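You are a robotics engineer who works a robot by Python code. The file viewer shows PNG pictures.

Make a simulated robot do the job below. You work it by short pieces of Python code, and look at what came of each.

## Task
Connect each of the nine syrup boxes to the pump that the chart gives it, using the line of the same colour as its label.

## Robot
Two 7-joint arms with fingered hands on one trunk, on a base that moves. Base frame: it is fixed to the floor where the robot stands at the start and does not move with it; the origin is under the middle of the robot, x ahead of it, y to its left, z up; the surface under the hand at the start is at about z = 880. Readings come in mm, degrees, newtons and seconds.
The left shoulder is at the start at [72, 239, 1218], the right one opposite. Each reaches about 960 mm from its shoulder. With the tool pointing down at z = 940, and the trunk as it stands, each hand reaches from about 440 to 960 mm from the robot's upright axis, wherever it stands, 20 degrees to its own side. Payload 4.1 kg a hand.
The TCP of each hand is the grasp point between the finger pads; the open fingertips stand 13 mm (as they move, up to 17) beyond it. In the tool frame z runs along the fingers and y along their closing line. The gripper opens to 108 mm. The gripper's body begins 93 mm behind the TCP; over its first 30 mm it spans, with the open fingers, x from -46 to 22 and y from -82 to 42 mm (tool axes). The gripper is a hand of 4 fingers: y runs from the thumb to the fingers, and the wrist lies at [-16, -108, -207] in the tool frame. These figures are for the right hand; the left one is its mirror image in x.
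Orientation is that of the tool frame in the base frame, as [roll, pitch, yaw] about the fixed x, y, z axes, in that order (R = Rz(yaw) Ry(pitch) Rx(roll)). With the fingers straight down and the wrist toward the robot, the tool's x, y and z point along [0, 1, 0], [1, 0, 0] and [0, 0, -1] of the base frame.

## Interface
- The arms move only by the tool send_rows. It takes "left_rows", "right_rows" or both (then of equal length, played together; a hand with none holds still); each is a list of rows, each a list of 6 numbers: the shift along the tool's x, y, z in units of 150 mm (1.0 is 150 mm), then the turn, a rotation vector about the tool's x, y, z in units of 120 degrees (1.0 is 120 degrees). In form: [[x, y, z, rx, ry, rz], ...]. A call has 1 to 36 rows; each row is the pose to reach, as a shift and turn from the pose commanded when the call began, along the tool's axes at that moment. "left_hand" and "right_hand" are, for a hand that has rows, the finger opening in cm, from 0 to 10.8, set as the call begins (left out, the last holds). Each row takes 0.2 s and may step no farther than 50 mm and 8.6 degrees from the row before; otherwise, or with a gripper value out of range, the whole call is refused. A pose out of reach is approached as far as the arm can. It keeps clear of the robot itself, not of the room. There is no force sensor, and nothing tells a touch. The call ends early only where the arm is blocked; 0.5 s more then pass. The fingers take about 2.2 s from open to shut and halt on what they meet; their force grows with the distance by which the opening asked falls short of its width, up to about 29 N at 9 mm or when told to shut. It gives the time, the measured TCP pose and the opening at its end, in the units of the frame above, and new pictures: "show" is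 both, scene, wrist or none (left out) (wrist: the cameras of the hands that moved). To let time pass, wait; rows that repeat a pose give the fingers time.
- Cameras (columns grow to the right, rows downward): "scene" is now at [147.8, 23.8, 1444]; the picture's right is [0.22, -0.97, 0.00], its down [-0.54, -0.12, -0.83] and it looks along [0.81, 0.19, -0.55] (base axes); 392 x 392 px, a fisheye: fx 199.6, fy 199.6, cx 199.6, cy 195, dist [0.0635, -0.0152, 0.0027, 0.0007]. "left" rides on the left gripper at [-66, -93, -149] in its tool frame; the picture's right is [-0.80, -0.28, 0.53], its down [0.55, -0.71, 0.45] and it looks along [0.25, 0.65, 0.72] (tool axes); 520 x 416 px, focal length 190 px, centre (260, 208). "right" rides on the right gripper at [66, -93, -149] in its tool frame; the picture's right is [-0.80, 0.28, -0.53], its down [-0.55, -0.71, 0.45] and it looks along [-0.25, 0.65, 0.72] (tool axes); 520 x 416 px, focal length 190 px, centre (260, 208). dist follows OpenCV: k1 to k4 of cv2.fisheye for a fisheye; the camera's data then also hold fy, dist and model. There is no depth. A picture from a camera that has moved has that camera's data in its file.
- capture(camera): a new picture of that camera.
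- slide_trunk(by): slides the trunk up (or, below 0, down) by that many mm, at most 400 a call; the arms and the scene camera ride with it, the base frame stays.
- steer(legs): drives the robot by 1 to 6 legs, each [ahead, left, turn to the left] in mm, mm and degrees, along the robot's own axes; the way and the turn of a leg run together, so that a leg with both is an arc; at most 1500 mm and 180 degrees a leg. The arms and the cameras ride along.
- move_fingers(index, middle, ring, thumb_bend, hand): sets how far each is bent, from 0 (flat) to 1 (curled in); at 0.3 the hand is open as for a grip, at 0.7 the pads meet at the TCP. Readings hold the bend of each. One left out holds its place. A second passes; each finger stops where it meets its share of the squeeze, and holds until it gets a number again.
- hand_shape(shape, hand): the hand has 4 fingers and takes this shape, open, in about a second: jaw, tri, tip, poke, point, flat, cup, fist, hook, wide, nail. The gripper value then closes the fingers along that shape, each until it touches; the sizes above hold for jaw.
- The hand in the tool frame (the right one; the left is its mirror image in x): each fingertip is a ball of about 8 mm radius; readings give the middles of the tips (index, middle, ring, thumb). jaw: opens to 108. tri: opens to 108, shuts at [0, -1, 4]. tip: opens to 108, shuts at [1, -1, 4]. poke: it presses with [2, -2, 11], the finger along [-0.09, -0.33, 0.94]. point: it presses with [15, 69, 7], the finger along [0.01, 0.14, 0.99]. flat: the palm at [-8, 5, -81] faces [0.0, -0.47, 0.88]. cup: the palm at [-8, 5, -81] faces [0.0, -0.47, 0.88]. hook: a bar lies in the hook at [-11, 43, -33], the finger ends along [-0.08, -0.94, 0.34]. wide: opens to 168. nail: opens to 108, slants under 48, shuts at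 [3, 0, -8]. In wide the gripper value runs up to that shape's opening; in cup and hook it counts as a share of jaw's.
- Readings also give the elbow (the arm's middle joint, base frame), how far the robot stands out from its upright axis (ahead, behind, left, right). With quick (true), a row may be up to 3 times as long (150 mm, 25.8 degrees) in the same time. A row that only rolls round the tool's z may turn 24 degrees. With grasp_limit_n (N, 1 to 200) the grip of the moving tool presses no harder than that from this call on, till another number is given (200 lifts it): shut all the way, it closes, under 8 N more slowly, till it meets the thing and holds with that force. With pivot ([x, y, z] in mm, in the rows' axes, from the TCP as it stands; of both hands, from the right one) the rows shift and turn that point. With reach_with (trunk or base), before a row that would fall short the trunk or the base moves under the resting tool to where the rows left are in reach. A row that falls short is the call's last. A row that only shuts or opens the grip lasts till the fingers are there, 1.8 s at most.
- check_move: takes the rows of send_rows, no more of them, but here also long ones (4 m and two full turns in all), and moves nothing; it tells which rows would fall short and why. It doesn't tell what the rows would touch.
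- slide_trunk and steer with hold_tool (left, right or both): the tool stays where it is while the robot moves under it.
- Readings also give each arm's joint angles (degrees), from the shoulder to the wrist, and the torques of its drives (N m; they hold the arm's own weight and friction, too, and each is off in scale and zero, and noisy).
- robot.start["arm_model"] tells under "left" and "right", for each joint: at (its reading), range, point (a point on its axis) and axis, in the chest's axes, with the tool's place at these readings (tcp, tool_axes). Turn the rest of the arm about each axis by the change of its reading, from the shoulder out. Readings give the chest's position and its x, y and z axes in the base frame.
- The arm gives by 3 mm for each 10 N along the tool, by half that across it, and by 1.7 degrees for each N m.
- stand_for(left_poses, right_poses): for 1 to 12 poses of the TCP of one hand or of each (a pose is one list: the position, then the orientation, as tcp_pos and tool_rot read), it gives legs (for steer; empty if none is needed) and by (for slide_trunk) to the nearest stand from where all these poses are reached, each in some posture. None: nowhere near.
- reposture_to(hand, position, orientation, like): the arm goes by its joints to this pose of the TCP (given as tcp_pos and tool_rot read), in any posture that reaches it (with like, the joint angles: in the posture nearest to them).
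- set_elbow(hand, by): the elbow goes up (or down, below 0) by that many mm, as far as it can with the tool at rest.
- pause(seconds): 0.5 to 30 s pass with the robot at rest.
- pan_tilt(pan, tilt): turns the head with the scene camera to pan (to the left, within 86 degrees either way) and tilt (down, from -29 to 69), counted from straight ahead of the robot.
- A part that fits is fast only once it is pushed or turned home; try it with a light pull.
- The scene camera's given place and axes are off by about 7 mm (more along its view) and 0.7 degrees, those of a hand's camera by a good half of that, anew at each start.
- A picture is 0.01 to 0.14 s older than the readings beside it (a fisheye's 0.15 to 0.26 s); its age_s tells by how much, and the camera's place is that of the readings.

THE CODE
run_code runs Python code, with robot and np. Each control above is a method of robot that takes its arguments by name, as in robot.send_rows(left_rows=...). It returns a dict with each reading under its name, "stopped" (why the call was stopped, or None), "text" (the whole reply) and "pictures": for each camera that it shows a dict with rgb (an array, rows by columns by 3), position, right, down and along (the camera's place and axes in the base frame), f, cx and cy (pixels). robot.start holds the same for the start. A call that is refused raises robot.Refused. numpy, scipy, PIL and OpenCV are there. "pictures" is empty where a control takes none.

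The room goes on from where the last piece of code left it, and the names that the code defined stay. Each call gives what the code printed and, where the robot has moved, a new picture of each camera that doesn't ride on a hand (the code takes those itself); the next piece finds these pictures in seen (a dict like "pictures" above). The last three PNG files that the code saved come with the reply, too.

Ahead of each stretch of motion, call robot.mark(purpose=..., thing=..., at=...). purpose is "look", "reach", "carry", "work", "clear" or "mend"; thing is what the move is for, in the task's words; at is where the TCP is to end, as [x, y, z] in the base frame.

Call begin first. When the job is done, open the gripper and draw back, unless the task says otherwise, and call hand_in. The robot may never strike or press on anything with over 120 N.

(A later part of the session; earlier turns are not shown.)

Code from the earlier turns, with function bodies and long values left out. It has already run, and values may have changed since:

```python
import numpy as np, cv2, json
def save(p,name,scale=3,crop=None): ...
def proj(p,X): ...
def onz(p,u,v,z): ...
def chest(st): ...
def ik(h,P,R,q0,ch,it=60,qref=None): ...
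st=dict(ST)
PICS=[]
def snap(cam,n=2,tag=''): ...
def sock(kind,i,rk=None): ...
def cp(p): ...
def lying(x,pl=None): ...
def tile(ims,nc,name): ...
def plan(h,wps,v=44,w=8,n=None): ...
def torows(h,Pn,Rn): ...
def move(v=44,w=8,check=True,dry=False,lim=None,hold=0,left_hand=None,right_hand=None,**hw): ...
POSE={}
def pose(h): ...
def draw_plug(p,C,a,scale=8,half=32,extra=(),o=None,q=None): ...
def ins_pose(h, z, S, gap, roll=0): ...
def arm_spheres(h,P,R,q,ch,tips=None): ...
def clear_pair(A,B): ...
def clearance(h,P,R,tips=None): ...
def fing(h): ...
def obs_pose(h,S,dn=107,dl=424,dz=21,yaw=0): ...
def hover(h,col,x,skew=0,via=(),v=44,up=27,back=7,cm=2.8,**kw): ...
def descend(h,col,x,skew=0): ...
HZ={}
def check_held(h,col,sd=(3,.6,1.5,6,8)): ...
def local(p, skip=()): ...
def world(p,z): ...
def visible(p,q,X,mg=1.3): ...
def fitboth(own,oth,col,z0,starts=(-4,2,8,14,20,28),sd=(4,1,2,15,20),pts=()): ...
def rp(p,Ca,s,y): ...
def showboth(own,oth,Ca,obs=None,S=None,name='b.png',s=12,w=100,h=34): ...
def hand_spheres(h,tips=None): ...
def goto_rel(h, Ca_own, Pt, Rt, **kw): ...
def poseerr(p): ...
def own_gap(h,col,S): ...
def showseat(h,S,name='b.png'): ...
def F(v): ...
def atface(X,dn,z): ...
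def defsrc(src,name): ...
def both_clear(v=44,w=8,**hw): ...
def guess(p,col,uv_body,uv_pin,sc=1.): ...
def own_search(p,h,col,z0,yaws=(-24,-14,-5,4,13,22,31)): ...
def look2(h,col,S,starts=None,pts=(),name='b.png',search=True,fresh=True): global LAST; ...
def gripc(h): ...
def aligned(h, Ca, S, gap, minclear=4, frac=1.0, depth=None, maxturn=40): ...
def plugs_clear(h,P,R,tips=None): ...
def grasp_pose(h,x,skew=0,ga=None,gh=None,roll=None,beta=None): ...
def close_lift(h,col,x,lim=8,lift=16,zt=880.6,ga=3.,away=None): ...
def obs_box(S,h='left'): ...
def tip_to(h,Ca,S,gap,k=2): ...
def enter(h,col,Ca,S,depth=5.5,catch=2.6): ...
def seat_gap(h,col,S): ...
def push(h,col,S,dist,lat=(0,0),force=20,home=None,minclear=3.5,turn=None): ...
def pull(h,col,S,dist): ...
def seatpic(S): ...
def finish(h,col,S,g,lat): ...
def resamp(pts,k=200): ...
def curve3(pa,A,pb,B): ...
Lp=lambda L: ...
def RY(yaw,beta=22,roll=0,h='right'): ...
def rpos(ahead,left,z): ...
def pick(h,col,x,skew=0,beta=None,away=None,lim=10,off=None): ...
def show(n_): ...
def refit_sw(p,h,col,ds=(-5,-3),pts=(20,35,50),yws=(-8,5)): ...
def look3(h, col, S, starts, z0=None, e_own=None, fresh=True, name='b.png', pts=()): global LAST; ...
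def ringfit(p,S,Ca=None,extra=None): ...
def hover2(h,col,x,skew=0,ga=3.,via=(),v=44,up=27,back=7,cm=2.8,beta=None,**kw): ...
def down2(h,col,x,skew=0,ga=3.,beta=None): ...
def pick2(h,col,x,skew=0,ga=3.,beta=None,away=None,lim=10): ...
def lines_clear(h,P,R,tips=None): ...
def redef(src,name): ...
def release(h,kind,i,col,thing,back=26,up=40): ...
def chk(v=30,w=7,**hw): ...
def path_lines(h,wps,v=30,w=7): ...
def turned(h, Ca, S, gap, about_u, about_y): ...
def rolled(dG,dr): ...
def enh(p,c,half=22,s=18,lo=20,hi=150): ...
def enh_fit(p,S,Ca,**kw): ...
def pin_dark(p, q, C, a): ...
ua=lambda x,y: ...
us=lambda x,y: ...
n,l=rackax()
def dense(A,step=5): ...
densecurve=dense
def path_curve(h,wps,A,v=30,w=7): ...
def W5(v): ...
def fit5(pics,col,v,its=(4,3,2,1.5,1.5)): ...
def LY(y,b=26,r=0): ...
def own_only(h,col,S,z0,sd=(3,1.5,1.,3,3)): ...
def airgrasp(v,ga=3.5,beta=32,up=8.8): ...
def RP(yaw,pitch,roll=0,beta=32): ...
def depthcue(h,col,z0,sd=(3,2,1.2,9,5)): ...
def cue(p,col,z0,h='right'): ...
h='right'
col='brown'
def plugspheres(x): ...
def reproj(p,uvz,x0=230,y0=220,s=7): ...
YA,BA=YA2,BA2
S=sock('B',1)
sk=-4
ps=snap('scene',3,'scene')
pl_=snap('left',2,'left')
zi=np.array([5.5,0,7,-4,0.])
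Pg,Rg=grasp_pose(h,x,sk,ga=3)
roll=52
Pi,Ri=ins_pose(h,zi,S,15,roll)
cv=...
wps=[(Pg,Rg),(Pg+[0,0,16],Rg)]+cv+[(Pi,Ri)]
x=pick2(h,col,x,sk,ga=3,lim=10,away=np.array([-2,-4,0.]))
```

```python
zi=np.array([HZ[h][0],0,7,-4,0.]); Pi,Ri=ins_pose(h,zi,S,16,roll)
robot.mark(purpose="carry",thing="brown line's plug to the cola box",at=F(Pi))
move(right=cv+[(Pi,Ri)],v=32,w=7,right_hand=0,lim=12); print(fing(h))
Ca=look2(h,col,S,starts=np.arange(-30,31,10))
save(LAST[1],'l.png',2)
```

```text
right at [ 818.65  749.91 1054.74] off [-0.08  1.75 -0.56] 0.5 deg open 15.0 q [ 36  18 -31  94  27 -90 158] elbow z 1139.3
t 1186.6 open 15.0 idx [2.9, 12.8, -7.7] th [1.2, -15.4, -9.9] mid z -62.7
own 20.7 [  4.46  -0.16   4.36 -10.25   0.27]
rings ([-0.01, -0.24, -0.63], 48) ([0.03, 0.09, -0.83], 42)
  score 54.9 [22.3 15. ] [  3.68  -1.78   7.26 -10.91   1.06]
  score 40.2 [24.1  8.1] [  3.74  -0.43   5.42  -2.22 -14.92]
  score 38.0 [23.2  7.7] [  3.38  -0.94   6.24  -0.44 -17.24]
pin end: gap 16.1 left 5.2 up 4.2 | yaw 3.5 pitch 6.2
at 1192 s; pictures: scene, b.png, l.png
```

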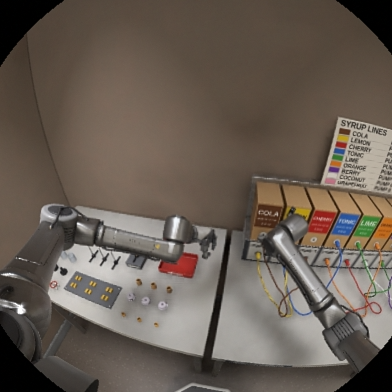

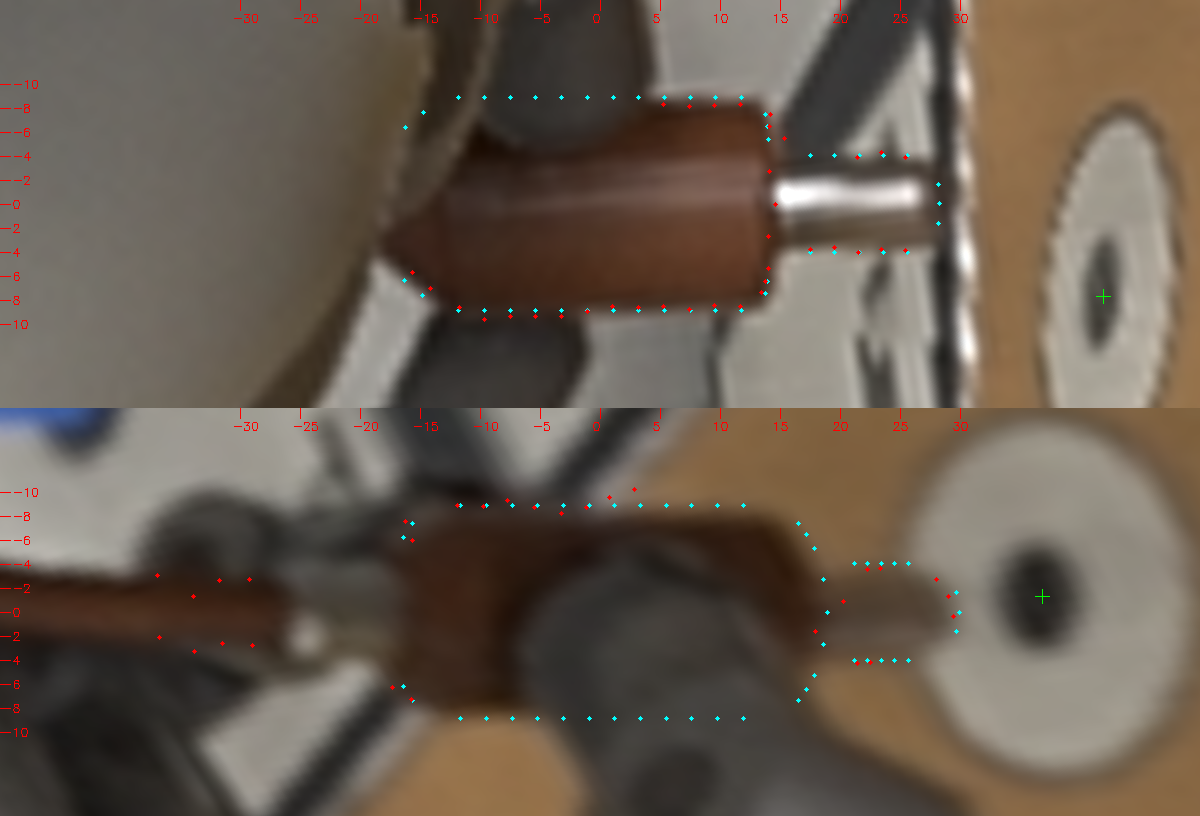

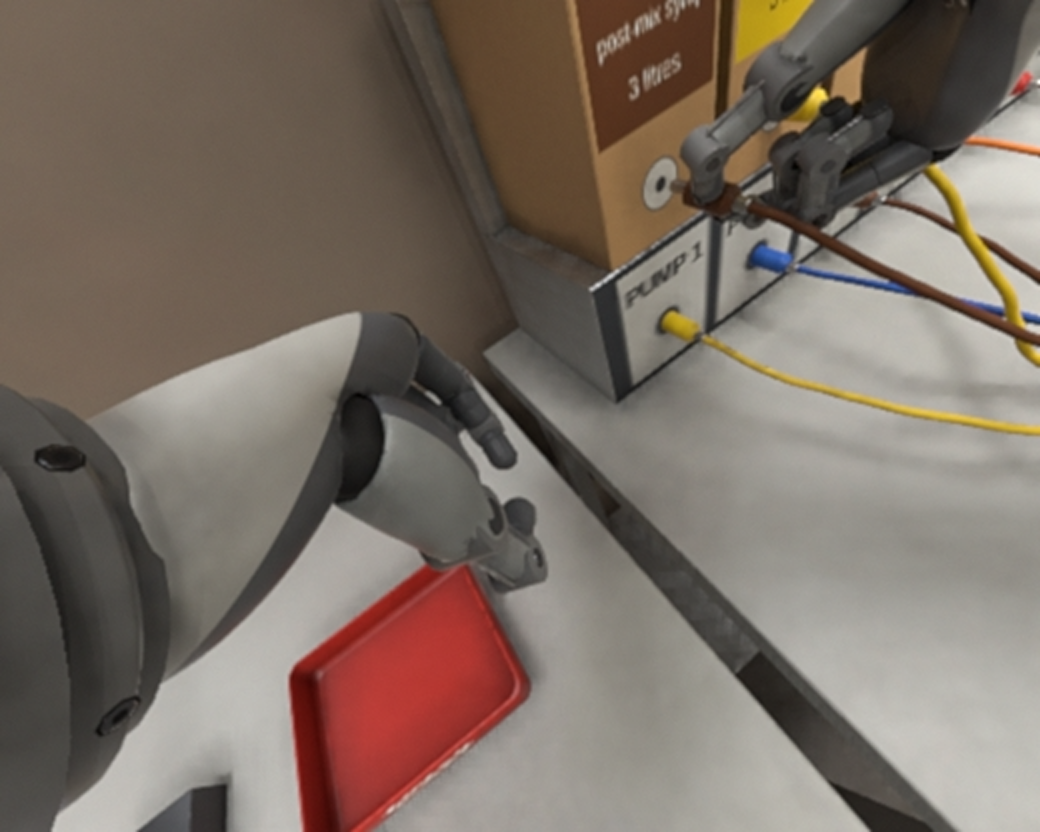

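```python
POSE[h]=poseerr(LAST[0]); Pt,Rt=aligned(h,Ca,S,gap=5,frac=.7,depth=5.5); print(lines_clear(h,Pt+n*19,Rt),plugs_clear(h,Pt+n*19,Rt))
move(right=[(Pt,Rt)],v=6,w=3)
Ca=look2(h,col,S,search=False,starts=HZ[h][4]+np.array([-4,0,4]))
```

```text
left tipped by 0.0, clearance 17.0
{'B2': 33.5} {'B2': 36.7}
right at [ 828.71  747.85 1051.71] off [-0.62 -0.46 -1.39] 0.1 deg open 13.1 q [ 39  17 -29  89  29 -93 159] elbow z 1156.2
rings ([1.64, -0.89, -0.74], 46) ([1.24, -0.17, -0.68], 30)
  score 55.1 [20.6 14.9] [  3.72  -2.31   7.95 -11.72   1.08]
  score 55.1 [20.5 14.9] [  3.71  -2.31   7.95 -11.69   1.07]
  score 55.0 [20.5 14.8] [  3.72  -2.31   7.95 -11.72   1.1 ]
pin end: gap 4.1 left 0.6 up -0.2 | yaw 1.5 pitch 2.4
at 1201 s; pictures: scene, b.png
```

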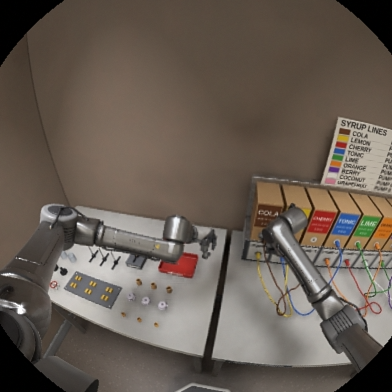

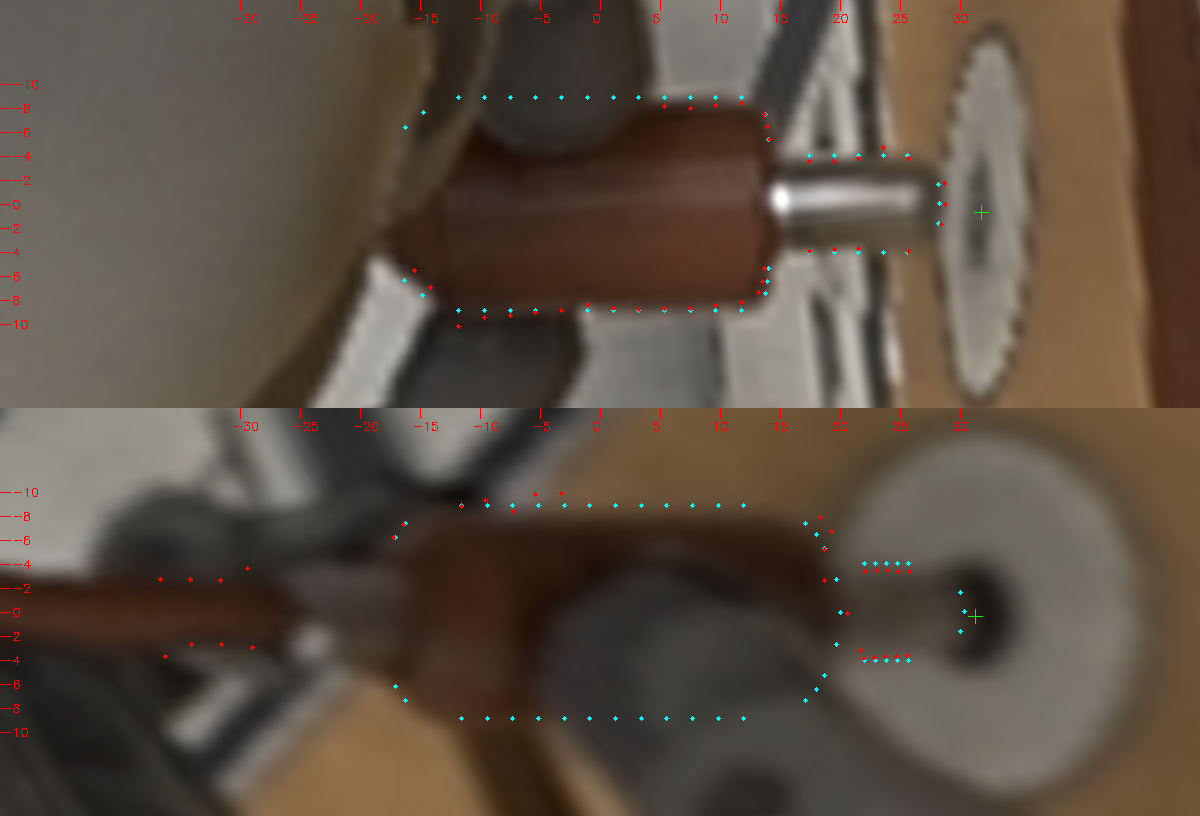

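```python
thing="brown line's plug into the cola box"
robot.mark(purpose="work",thing=thing,at=F(pose(h)[0]+n*19))
g,Ca,lat=enter(h,col,Ca,S)
print(g,lat)
if g<12.3:
    g,short=finish(h,col,S,g,lat)
    print(g,short)
```

```text
hand off [-2.77 -0.9   1.4 ] t 1202.5 open 12.4 idx [2.5, 14.5, -6.9] th [1.2, -14.2, -9.1] mid z -61.3
rings ([1.14, 0.78, -0.61], 42) ([1.26, -0.26, -0.68], 26)
  score 48.5 [19.6 12.3] [  3.4   -0.92   7.22 -10.12  -1.25]
  score 46.7 [18.5 11.8] [ 3.36 -1.03  7.21 -9.83 -1.05]
  score 46.7 [18.5 11.8] [ 3.36 -1.03  7.21 -9.83 -1.05]
pin end: gap -3.2 left -0.2 up -0.1 | yaw 2.2 pitch -0.4
body to face 11.1 (free 8.9); grip left -1.5 up 0.2
11.130144191922128 (1.4554746031086858, -0.18983890900744882)
rings ([-0.23, -0.87, -0.42], 35) ([0.09, 0.33, -0.49], 22)
  score 44.3 [18.5 10.7] [ 2.07 -0.91  8.13 -7.78  0.83]
pin end: gap -13.4 left 0.2 up 0.6 | yaw 0.8 pitch 1.5
pushed (back 0.0, turn 2.9): body to face 1.0 arm short 2.6 clear 10.9 t 1204.1 open 13.1 idx [1.5, 12.6, -8.6] th [1.0, -14.4, -11.5] mid z -63.5
rings ([-0.05, 0.76, -0.52], 38) ([0.5, -0.16, -0.58], 24)
  score 47.1 [17.4 12.4] [ 3.02 -0.63  7.4  -6.99  0.48]
pin end: gap -13.3 left 0.3 up 0.5 | yaw 0.6 pitch 0.9
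pulled: body to face 1.1 hand moved -1.4
1.0908819056861123 2.6015274516015587
at 1205 s; pictures: scene, b.png, s.png, a.png
```

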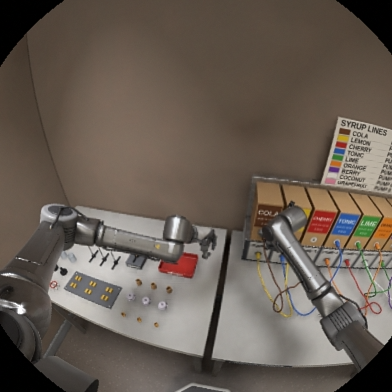

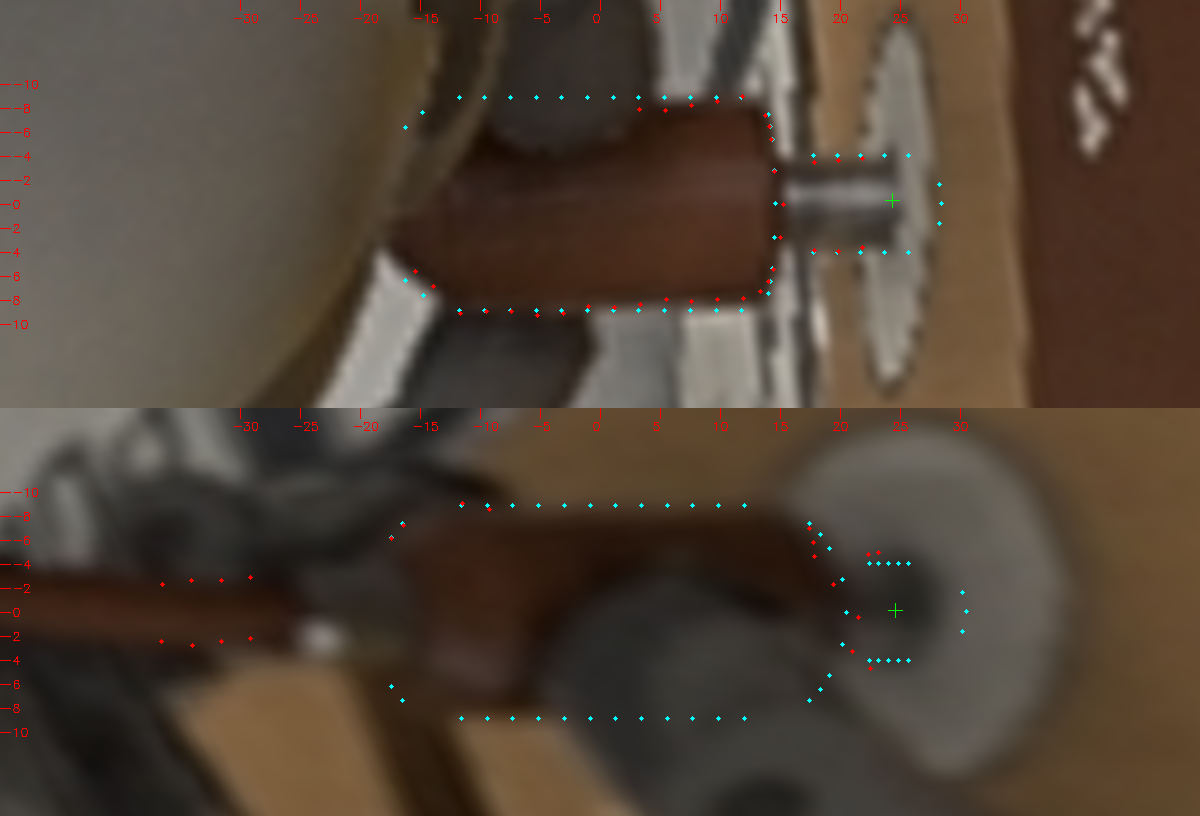

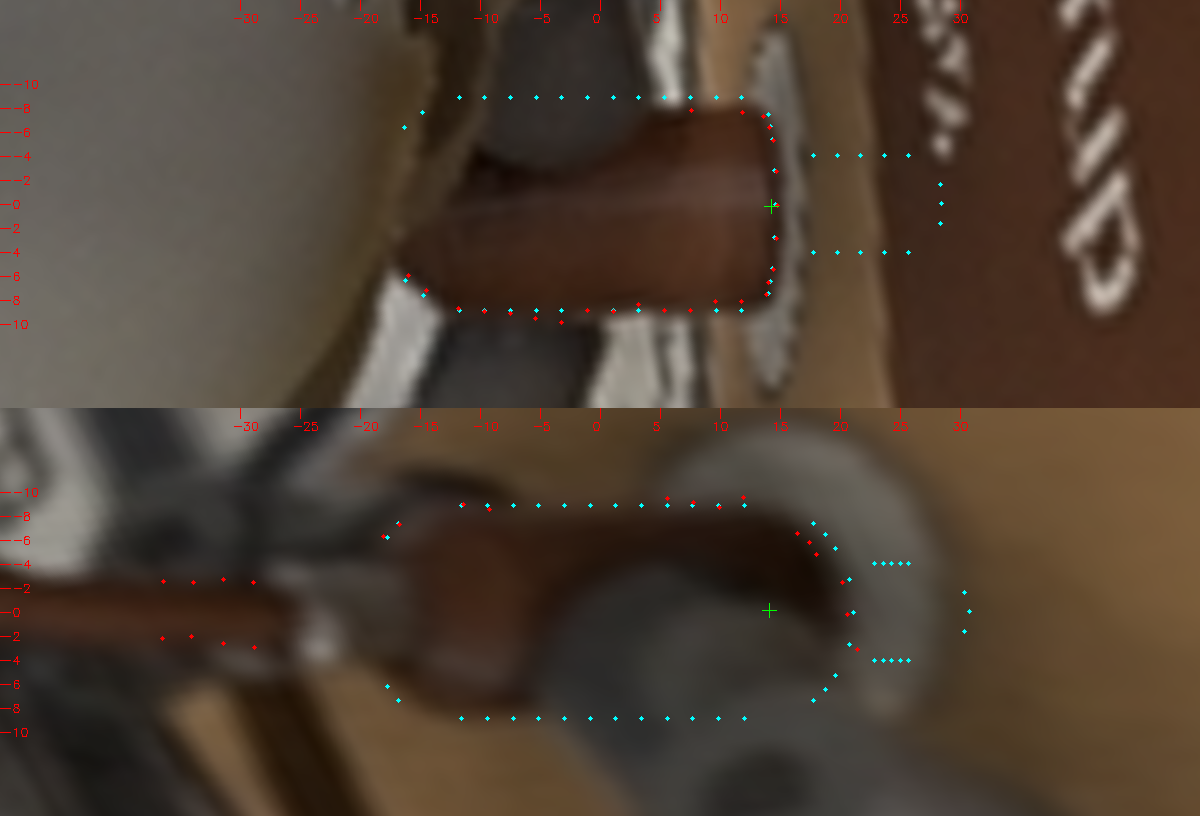

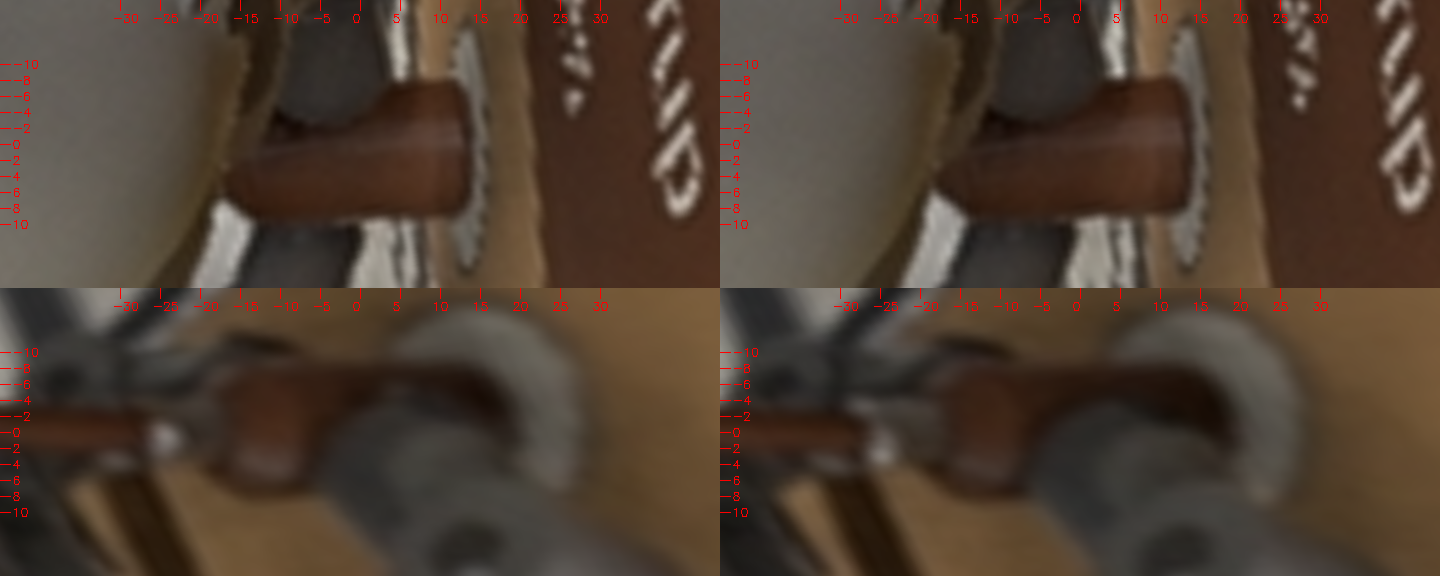

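```python
wrel=release(h,'B',1,'brown',thing,back=24,up=38)
ps=snap('scene',3,'scene'); print(local(ps)); save(ps,'s.png',7,(230,220,392,380))
pr=snap('right',2,'right'); print(local(pr)); save(pr,'r.png',2)
pl_=snap('left',2,'left'); print(local(pl_)); save(pl_,'l.png',2)
print(wrel)
```

```text
right opening 27.0 tips [[1.2, 20.7, -7.9], [-9.4, -4.1, -50.8], [-27.4, -7.9, -60.3], [-0.6, -22.0, -8.7]] t 1207.1
(['B3'], [-0.06, -0.03, 0.04, 0.01, -0.03, -0.0], 0.02)
0
0
[(array([ 844.63,  740.39, 1064.07]), array([[ 0.9 , -0.02,  0.43],
       [-0.35, -0.63,  0.7 ],
       [ 0.26, -0.78, -0.57]])), (array([ 828.19,  719.98, 1078.33]), array([[ 0.9 , -0.02,  0.43],
       [-0.35, -0.63,  0.7 ],
       [ 0.26, -0.78, -0.57]]))]
at 1207 s; pictures: scene, s.png, r.png, l.png
```

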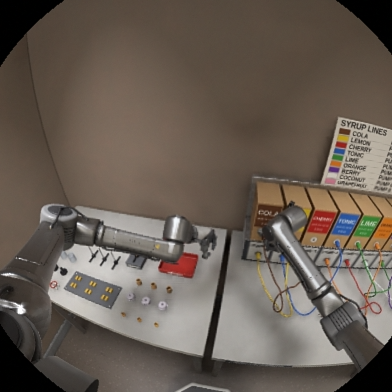

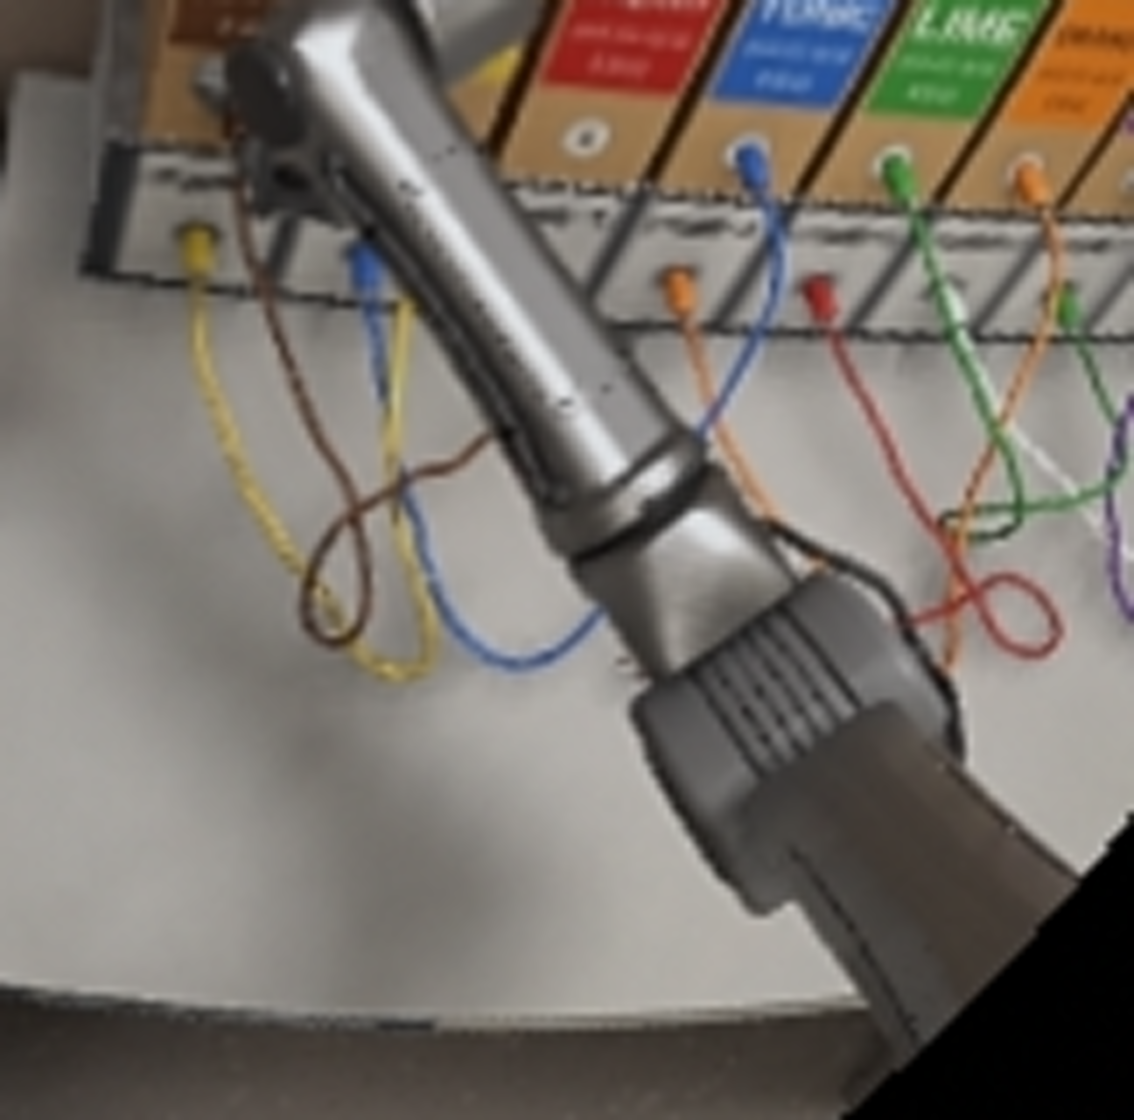

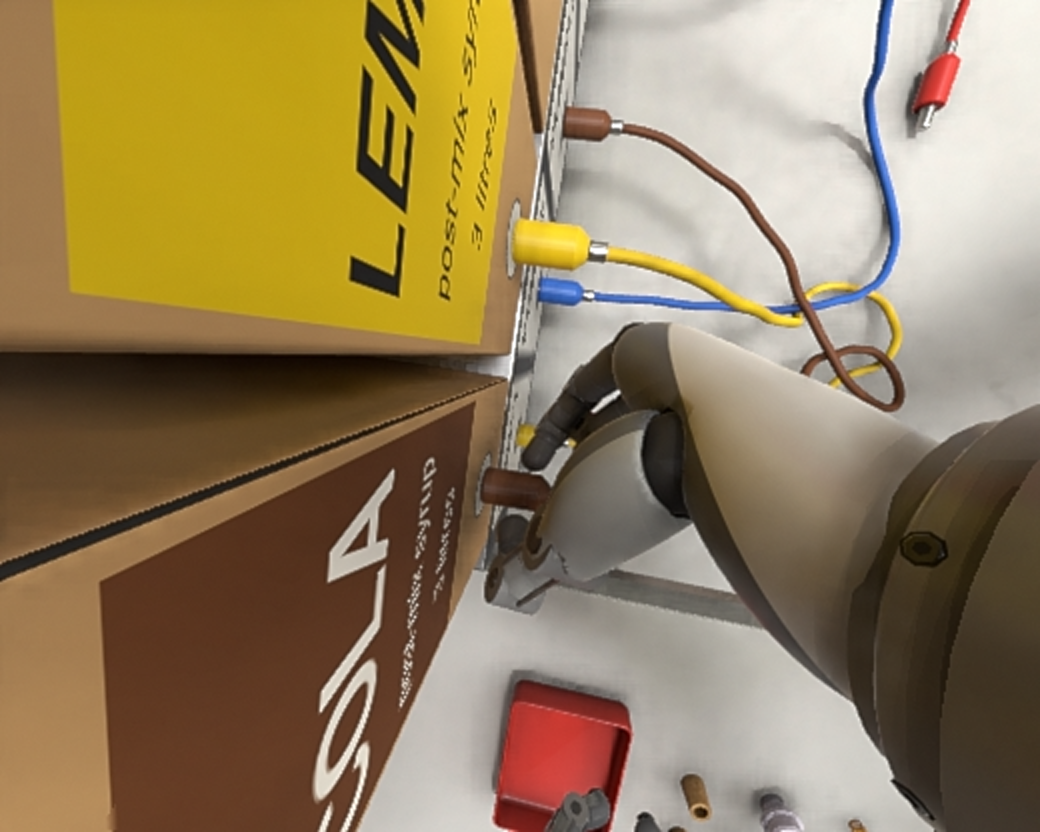

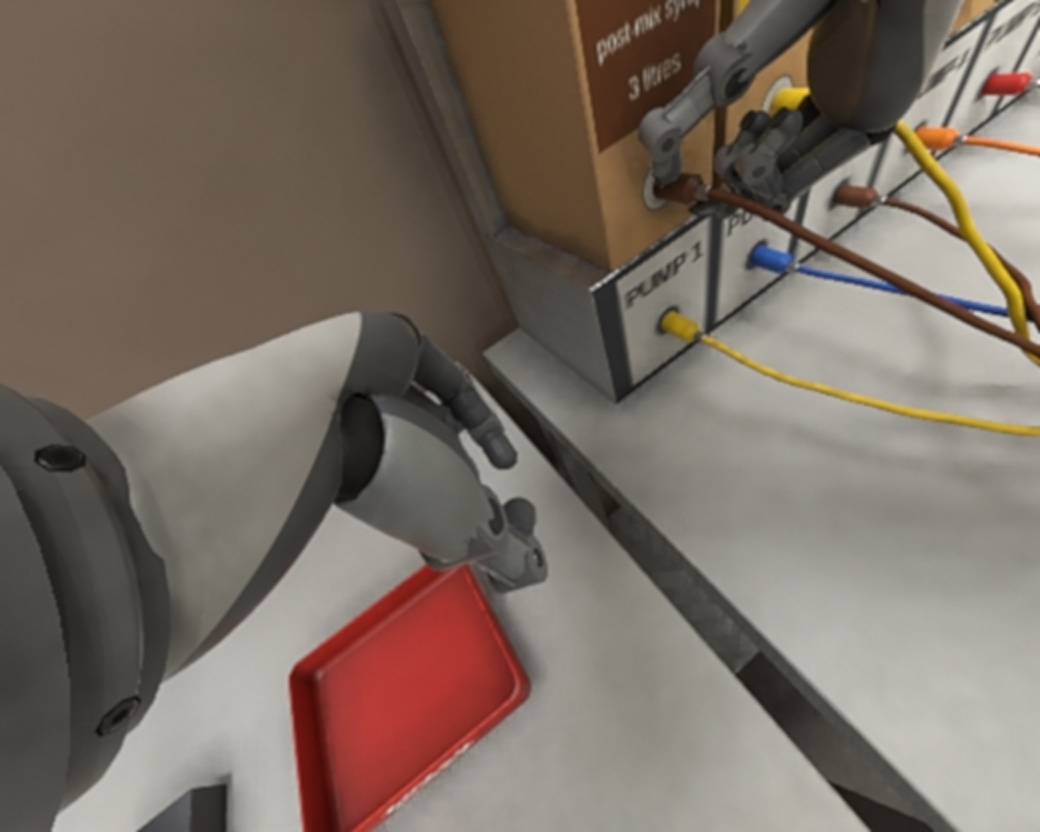

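```python
xr=guess(pr,'red',(937,83),(925,120),2.)
tile([draw_plug(pr,*lying(xr),8,45)],1,'a.png')
def polyline(pts,k=30):
    pts=np.array(pts,float); return np.vstack([pts[i]+(pts[i+1]-pts[i])*t for i in range(len(pts)-1) for t in np.linspace(0,1,k,endpoint=False)]+[pts[-1:]])
def tricurve(pA,uvA,pB,uvB,zr=(880,1070)):
    qa,qb=cp(pA),cp(pB); B_=polyline(uvB); out=[]
    for u,v in uvA:
        zs=np.arange(zr[0],zr[1],1.); X=np.array([onz(qa,u,v,z) for z in zs]); U=proj(qb,X)
        d=np.linalg.norm(U[:,None]-B_[None],axis=2).min(1); k=d.argmin(); out.append(np.r_[X[k],d[k]])
    return np.array(out)
sc=lambda L:[(230+u/7-.5,220+v/7-.5) for u,v in L]
hc=lambda L:[(u/2-.25,v/2-.25) for u,v in L]
print('blue');print(np.round(tricurve(ps,sc([(380,370),(398,460),(420,530),(440,600),(475,650),(520,665),(560,650),(600,615)]),pr,hc([(595,297),(700,305),(790,310),(850,297),(880,280),(895,240),(888,190),(873,140),(872,95),(883,50),(886,0)]))))
print('brown');print(np.round(tricurve(ps,sc([(490,437),(450,467),(400,485),(350,515),(315,570),(305,615),(335,640)]),pr,hc([(625,127),(660,135),(700,162),(740,195),(785,255),(803,305),(830,355),(850,385),(890,408),(901,390)]))))
print('brown B');print(np.round(tricurve(ps,sc([(240,200),(255,260),(275,330),(305,410),(345,490)]),pl_,hc([(715,195),(760,210),(850,257),(950,305),(1040,350)]),(900,1070))))
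print('yellow');print(np.round(tricurve(ps,sc([(405,310),(400,370),(393,440),(397,500),(410,560),(430,620),(428,660),(400,675),(365,660)]),pr,hc([(610,256),(660,263),(710,290),(760,315),(795,322),(805,298),(830,288),(870,292),(893,320),(893,355),(865,370),(835,382)]))))
```

```text
red [649.35 422.07  95.49] rms 0.47 lateral [-400.  516.] face 257
blue
[[786. 623. 941.   0.]
 [717. 611. 950.   0.]
 [680. 592. 939.   0.]
 [651. 571. 917.   0.]
 [635. 541. 896.   0.]
 [637. 509. 884.   0.]
 [652. 484. 882.   0.]
 [676. 461. 888.   0.]]
brown
[[756. 550. 936.   0.]
 [725. 577. 942.   0.]
 [702. 608. 948.   0.]
 [673. 636. 952.   0.]
 [633. 652. 955.   0.]
 [616. 650. 934.   0.]
 [633. 620. 880.   0.]]
brown B
[[ 794.  736. 1054.    0.]
 [ 769.  721. 1036.    1.]
 [ 739.  702. 1016.    0.]
 [ 709.  675.  990.    0.]
 [ 685.  641.  957.    1.]]
yellow
[[ 752.  635. 1040.    0.]
 [ 736.  628. 1008.    0.]
 [ 716.  619.  969.    0.]
 [ 700.  605.  935.    0.]
 [ 652.  600.  952.    0.]
 [ 645.  571.  903.    0.]
 [ 630.  565.  883.    0.]
 [ 612.  584.  894.    0.]
 [ 611.  608.  906.    0.]]
at 1207 s; pictures: a.png
```

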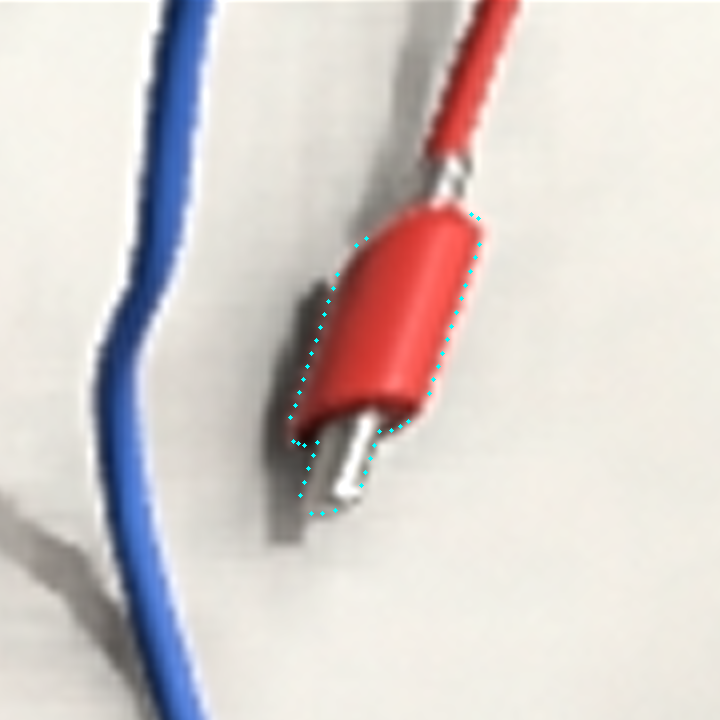

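```python
ps0=[p for p in PICS if p['cam']=='scene' and p['tag']=='scene'][-2]
print(np.round(tricurve(ps0,sc([(595,635),(625,600),(655,535),(700,460),(740,390),(770,320)]),pr,hc([(880,280),(895,240),(888,190),(873,140),(872,95),(883,50),(886,0),(880,-60)])),1))
BA=np.array([[868,409,1058],[846,400,1048],[803,402,1020],[776,410,985],[747,423,950],[712,432,915],[690,448,897],[676,461,888],[652,484,882],[637,509,884],[635,541,896],[651,571,917],[680,592,939],[717,611,945],[786,623,941],[843,632,938.]])
YA=np.array([[860,633,1058],[828,628,1052],[790,630,1040],[736,628,1008],[716,619,969],[700,605,935],[665,585,915],[645,571,903],[630,565,883],[612,584,894],[611,608,906],[646,635,912],[672,660,915],[716,698,925],[766,728,932],[822,741,938.]])
WA=np.array([[828,744,1059],[794,736,1054],[769,721,1036],[739,702,1016],[709,675,990],[685,641,957],[650,630,935],[616,645,934],[633,652,955],[673,636,958],[702,608,955],[725,577,945],[756,550,936],[800,525,937],[850,520,939.]])
col='red'; x=xr; S=sock('B',3); print(S)
for sk in (0,-6):
    Pg,Rg=grasp_pose(h,x,sk,ga=3); a=lying(x)[1]
    via=wrel+[(np.array([780,690,1100.]),RY(22,30,45)),(np.array([700,590,1085.]),RY(45,28,28)),(np.array([650,470,1010.]),RY(76,30,8)),(np.array([645,420,945.]),RY(88,32,0))]
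    wps=via+[(Pg+[0,0,27]-a*7,Rg),(Pg,Rg)]
    print(sk,chk(36,7.5,right=wps)); 
    for nm,A in (('Y',YA),('B',BA),('W',WA)): print(nm,path_curve(h,wps,A,36,7.5))
    print(path_lines(h,wps,36,7.5)); both_clear(36,7.5,right=wps)
def curves_clear(h,P,R,tips=None):
    c,r=hand_spheres(h,tips); return {nm:int(clear_pair((P+c@R.T,r),(densecurve(A),np.full(len(densecurve(A)),2.5)))) for nm,A in (('Y',YA),('B',BA),('W',WA))}
for dl,dz,dn in ((205,-30,107),(205,0,107),(205,20,107),(424,-30,107),(424,21,107),(380,-30,107),(350,-30,107)):
    Po,Ro_=obs_pose('left',S,dn=dn,dl=dl,dz=dz); print(dl,dz,np.round(Po),curves_clear('left',Po,Ro_),plugs_clear('left',Po,Ro_),clearance('left',Po,Ro_))
print(pose('left')[0],pl_['position'])
```

```text
[[665.8 459.8 880.    2.1]
 [685.6 445.2 892.    0.3]
 [710.1 441.4 929.    0.3]
 [744.  425.1 963.    0.3]
 [784.8 403.3 983.   47.6]
 [835.5 379.9 993.  111.8]]
[ 895.95  526.61 1059.42]
0 19 rows: every row is in reach
Y [33, 29, 30, 31, 33, 38, 53, 68, 84, 94, 109, 125, 141, 144, 143, 149, 152, 146, 142]
B [114, 119, 123, 129, 132, 130, 130, 130, 130, 126, 123, 109, 95, 83, 64, 48, 30, 15, 14]
W [16, 35, 45, 56, 69, 86, 101, 115, 120, 115, 113, 115, 123, 133, 134, 141, 142, 141, 141]
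{'B2': 25.2, 'B1': 18.5, 'B4': 32.2}
arms, rack, table, plugs: [[173, 190, 198, 208, 224, 248, 263, 282, 305, 333, 354, 357, 357, 357, 357, 357, 357, 357, 357], [19, 41, 58, 71, 85, 102, 120, 137, 154, 163, 172, 182, 192, 203, 207, 211, 210, 207, 207], [157, 172, 179, 177, 178, 186, 195, 194, 192, 179, 166, 153, 140, 125, 100, 75, 43, 10, -1], [12, 29, 33, 39, 48, 63, 83, 106, 128, 144, 162, 163, 165, 169, 172, 172, 167, 165, 166]]
-6 19 rows: every row is in reach
Y [33, 29, 30, 31, 33, 38, 53, 68, 84, 94, 109, 125, 141, 144, 143, 149, 150, 144, 141]
B [114, 119, 123, 129, 132, 130, 130, 130, 130, 126, 123, 109, 95, 83, 64, 48, 31, 19, 18]
W [16, 35, 45, 56, 69, 86, 101, 115, 120, 115, 113, 115, 123, 133, 134, 141, 145, 144, 144]
{'B2': 25.2, 'B1': 18.5, 'B4': 32.6}
arms, rack, table, plugs: [[173, 190, 198, 208, 224, 248, 263, 282, 305, 333, 354, 357, 357, 357, 357, 357, 357, 357, 357], [19, 41, 58, 71, 85, 102, 120, 137, 154, 163, 172, 182, 192, 203, 207, 211, 211, 208, 208], [157, 172, 179, 177, 178, 186, 195, 194, 192, 179, 166, 153, 140, 125, 100, 75, 43, 10, -1], [12, 29, 33, 39, 48, 63, 83, 106, 128, 144, 162, 163, 165, 169, 172, 172, 167, 167, 168]]
205 -30 [ 763.  716. 1029.] {'Y': 69, 'B': 122, 'W': 0} {'B1': 23.9} (np.float64(52.2), np.float64(149.3))
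205 0 [ 763.  716. 1059.] {'Y': 77, 'B': 145, 'W': 17} {'B1': 33.1} (np.float64(52.2), np.float64(179.3))
205 20 [ 763.  716. 1079.] {'Y': 86, 'B': 162, 'W': 32} {} (np.float64(52.2), np.float64(199.3))
424 -30 [ 734.  933. 1029.] {'Y': 212, 'B': 311, 'W': 179} {} (np.float64(132.4), np.float64(149.3))
424 21 [ 734.  933. 1080.] {'Y': 241, 'B': 332, 'W': 185} {} (np.float64(132.4), np.float64(200.3))
380 -30 [ 740.  889. 1029.] {'Y': 176, 'B': 270, 'W': 136} {} (np.float64(96.4), np.float64(149.3))
350 -30 [ 743.  859. 1029.] {'Y': 152, 'B': 243, 'W': 106} {} (np.float64(76.2), np.float64(149.3))
[ 732.57  935.9  1031.33] [ 632.3  923.  1189.4]
at 1207 s; pictures: scene
```

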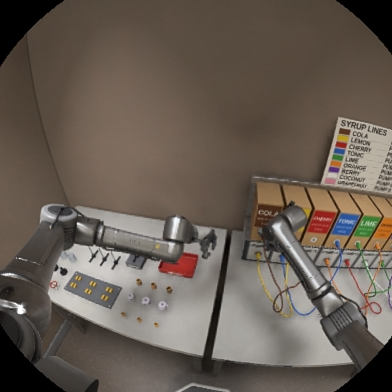

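```python
BA[5]=[712,438,925]; BA[4]=[745,425,960]; BA[6]=[688,446,894]
Po,Ro=obs_pose('left',S,dn=112,dl=215,dz=22); wl=[(np.array([738,870,1080.]),Ro),(Po,Ro)]
sk=-6; Pg,Rg=grasp_pose(h,x,sk,ga=3); a=lying(x)[1]
wps=via+[(Pg+[0,0,27]-a*7,Rg)]
print(chk(36,7.5,right=wps,left=wl)); both_clear(36,7.5,right=wps,left=wl)
for nm,A in (('Y',YA),('W',WA)): print(nm,path_curve('left',wl,A,15,7.5))
print('B',path_curve(h,wps+[(Pg,Rg)],BA,36,7.5))
Pi,Ri=ins_pose(h,zi,S,15,52); Pe,Re=ins_pose(h,zi,S,-14,52)
print(curves_clear(h,Pi,Ri),curves_clear(h,Pe,Re),plugs_clear(h,Pe,Re))
ch=chest(st); ql=ik('left',Po,Ro,np.array(st['left_joint angles']),ch,it=40)[0]; qr=ik('right',Pi,Ri,np.array(st['right_joint angles']),ch,it=40)[0]
print(clear_pair(arm_spheres('left',Po,Ro,ql,ch),arm_spheres('right',Pi,Ri,qr,ch)),ql,qr)
```

```text
18 rows: every row is in reach
arms, rack, table, plugs: [[167, 172, 167, 165, 170, 183, 198, 210, 217, 220, 227, 239, 256, 277, 303, 332, 345, 348], [19, 42, 59, 71, 85, 88, 80, 74, 69, 66, 64, 61, 58, 57, 57, 57, 57, 57], [156, 163, 171, 177, 179, 187, 193, 194, 191, 178, 164, 151, 138, 122, 96, 70, 37, 26], [12, 29, 33, 39, 48, 64, 84, 103, 93, 82, 72, 62, 54, 48, 43, 42, 44, 45]]
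Y [213, 208, 203, 199, 194, 188, 182, 176, 170, 164, 158, 151, 138, 125, 112, 100, 96]
W [176, 165, 154, 143, 132, 121, 110, 98, 86, 75, 64, 54, 44, 37, 32, 32, 33]
B [114, 119, 123, 129, 132, 130, 130, 130, 130, 126, 121, 103, 87, 74, 55, 42, 30, 22, 20]
{'Y': 84, 'B': 46, 'W': 90} {'Y': 82, 'B': 37, 'W': 92} {'B4': 35.5}
161.6472488067049 [ 62.92  23.74 -74.94  93.58  31.27 -59.65  82.17] [ 29.35  25.39  -5.45  89.64  32.83 -91.03 130.2 ]
at 1207 s; pictures: scene
```

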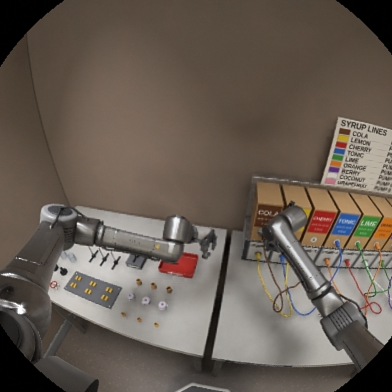

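```python
robot.mark(purpose="reach",thing="red line's second plug",at=F(Pg))
x,im,p=hover2(h,col,x,sk,ga=3,via=via,v=36,w=7.5,left=wl)
local(p); save(p,'r.png',2); tile([im],1,'a.png')
pl_=snap('left',2,'left'); print(local(pl_)); save(pl_,'l.png',2)
```

```text
right at [650.97 412.71 907.57] off [0.39 0.58 0.97] 0.2 deg open 28.9 q [  1  65 -39 101  48 -15  53] elbow z 1238.3
left at [ 757.7   723.19 1080.64] off [ 1.27 -1.68 -0.78] 0.2 deg open 19.2 q [ 71  27 -86  95  33 -53  93] elbow z 1329.0
plug [647.54 422.01  97.49] rms 0.29 moved [-1.81 -0.05  2.01]
(['B3'], [-0.27, 0.11, 0.16, -0.03, -0.05, -0.01], 0.03)
at 1212 s; pictures: scene, r.png, a.png, l.png
```

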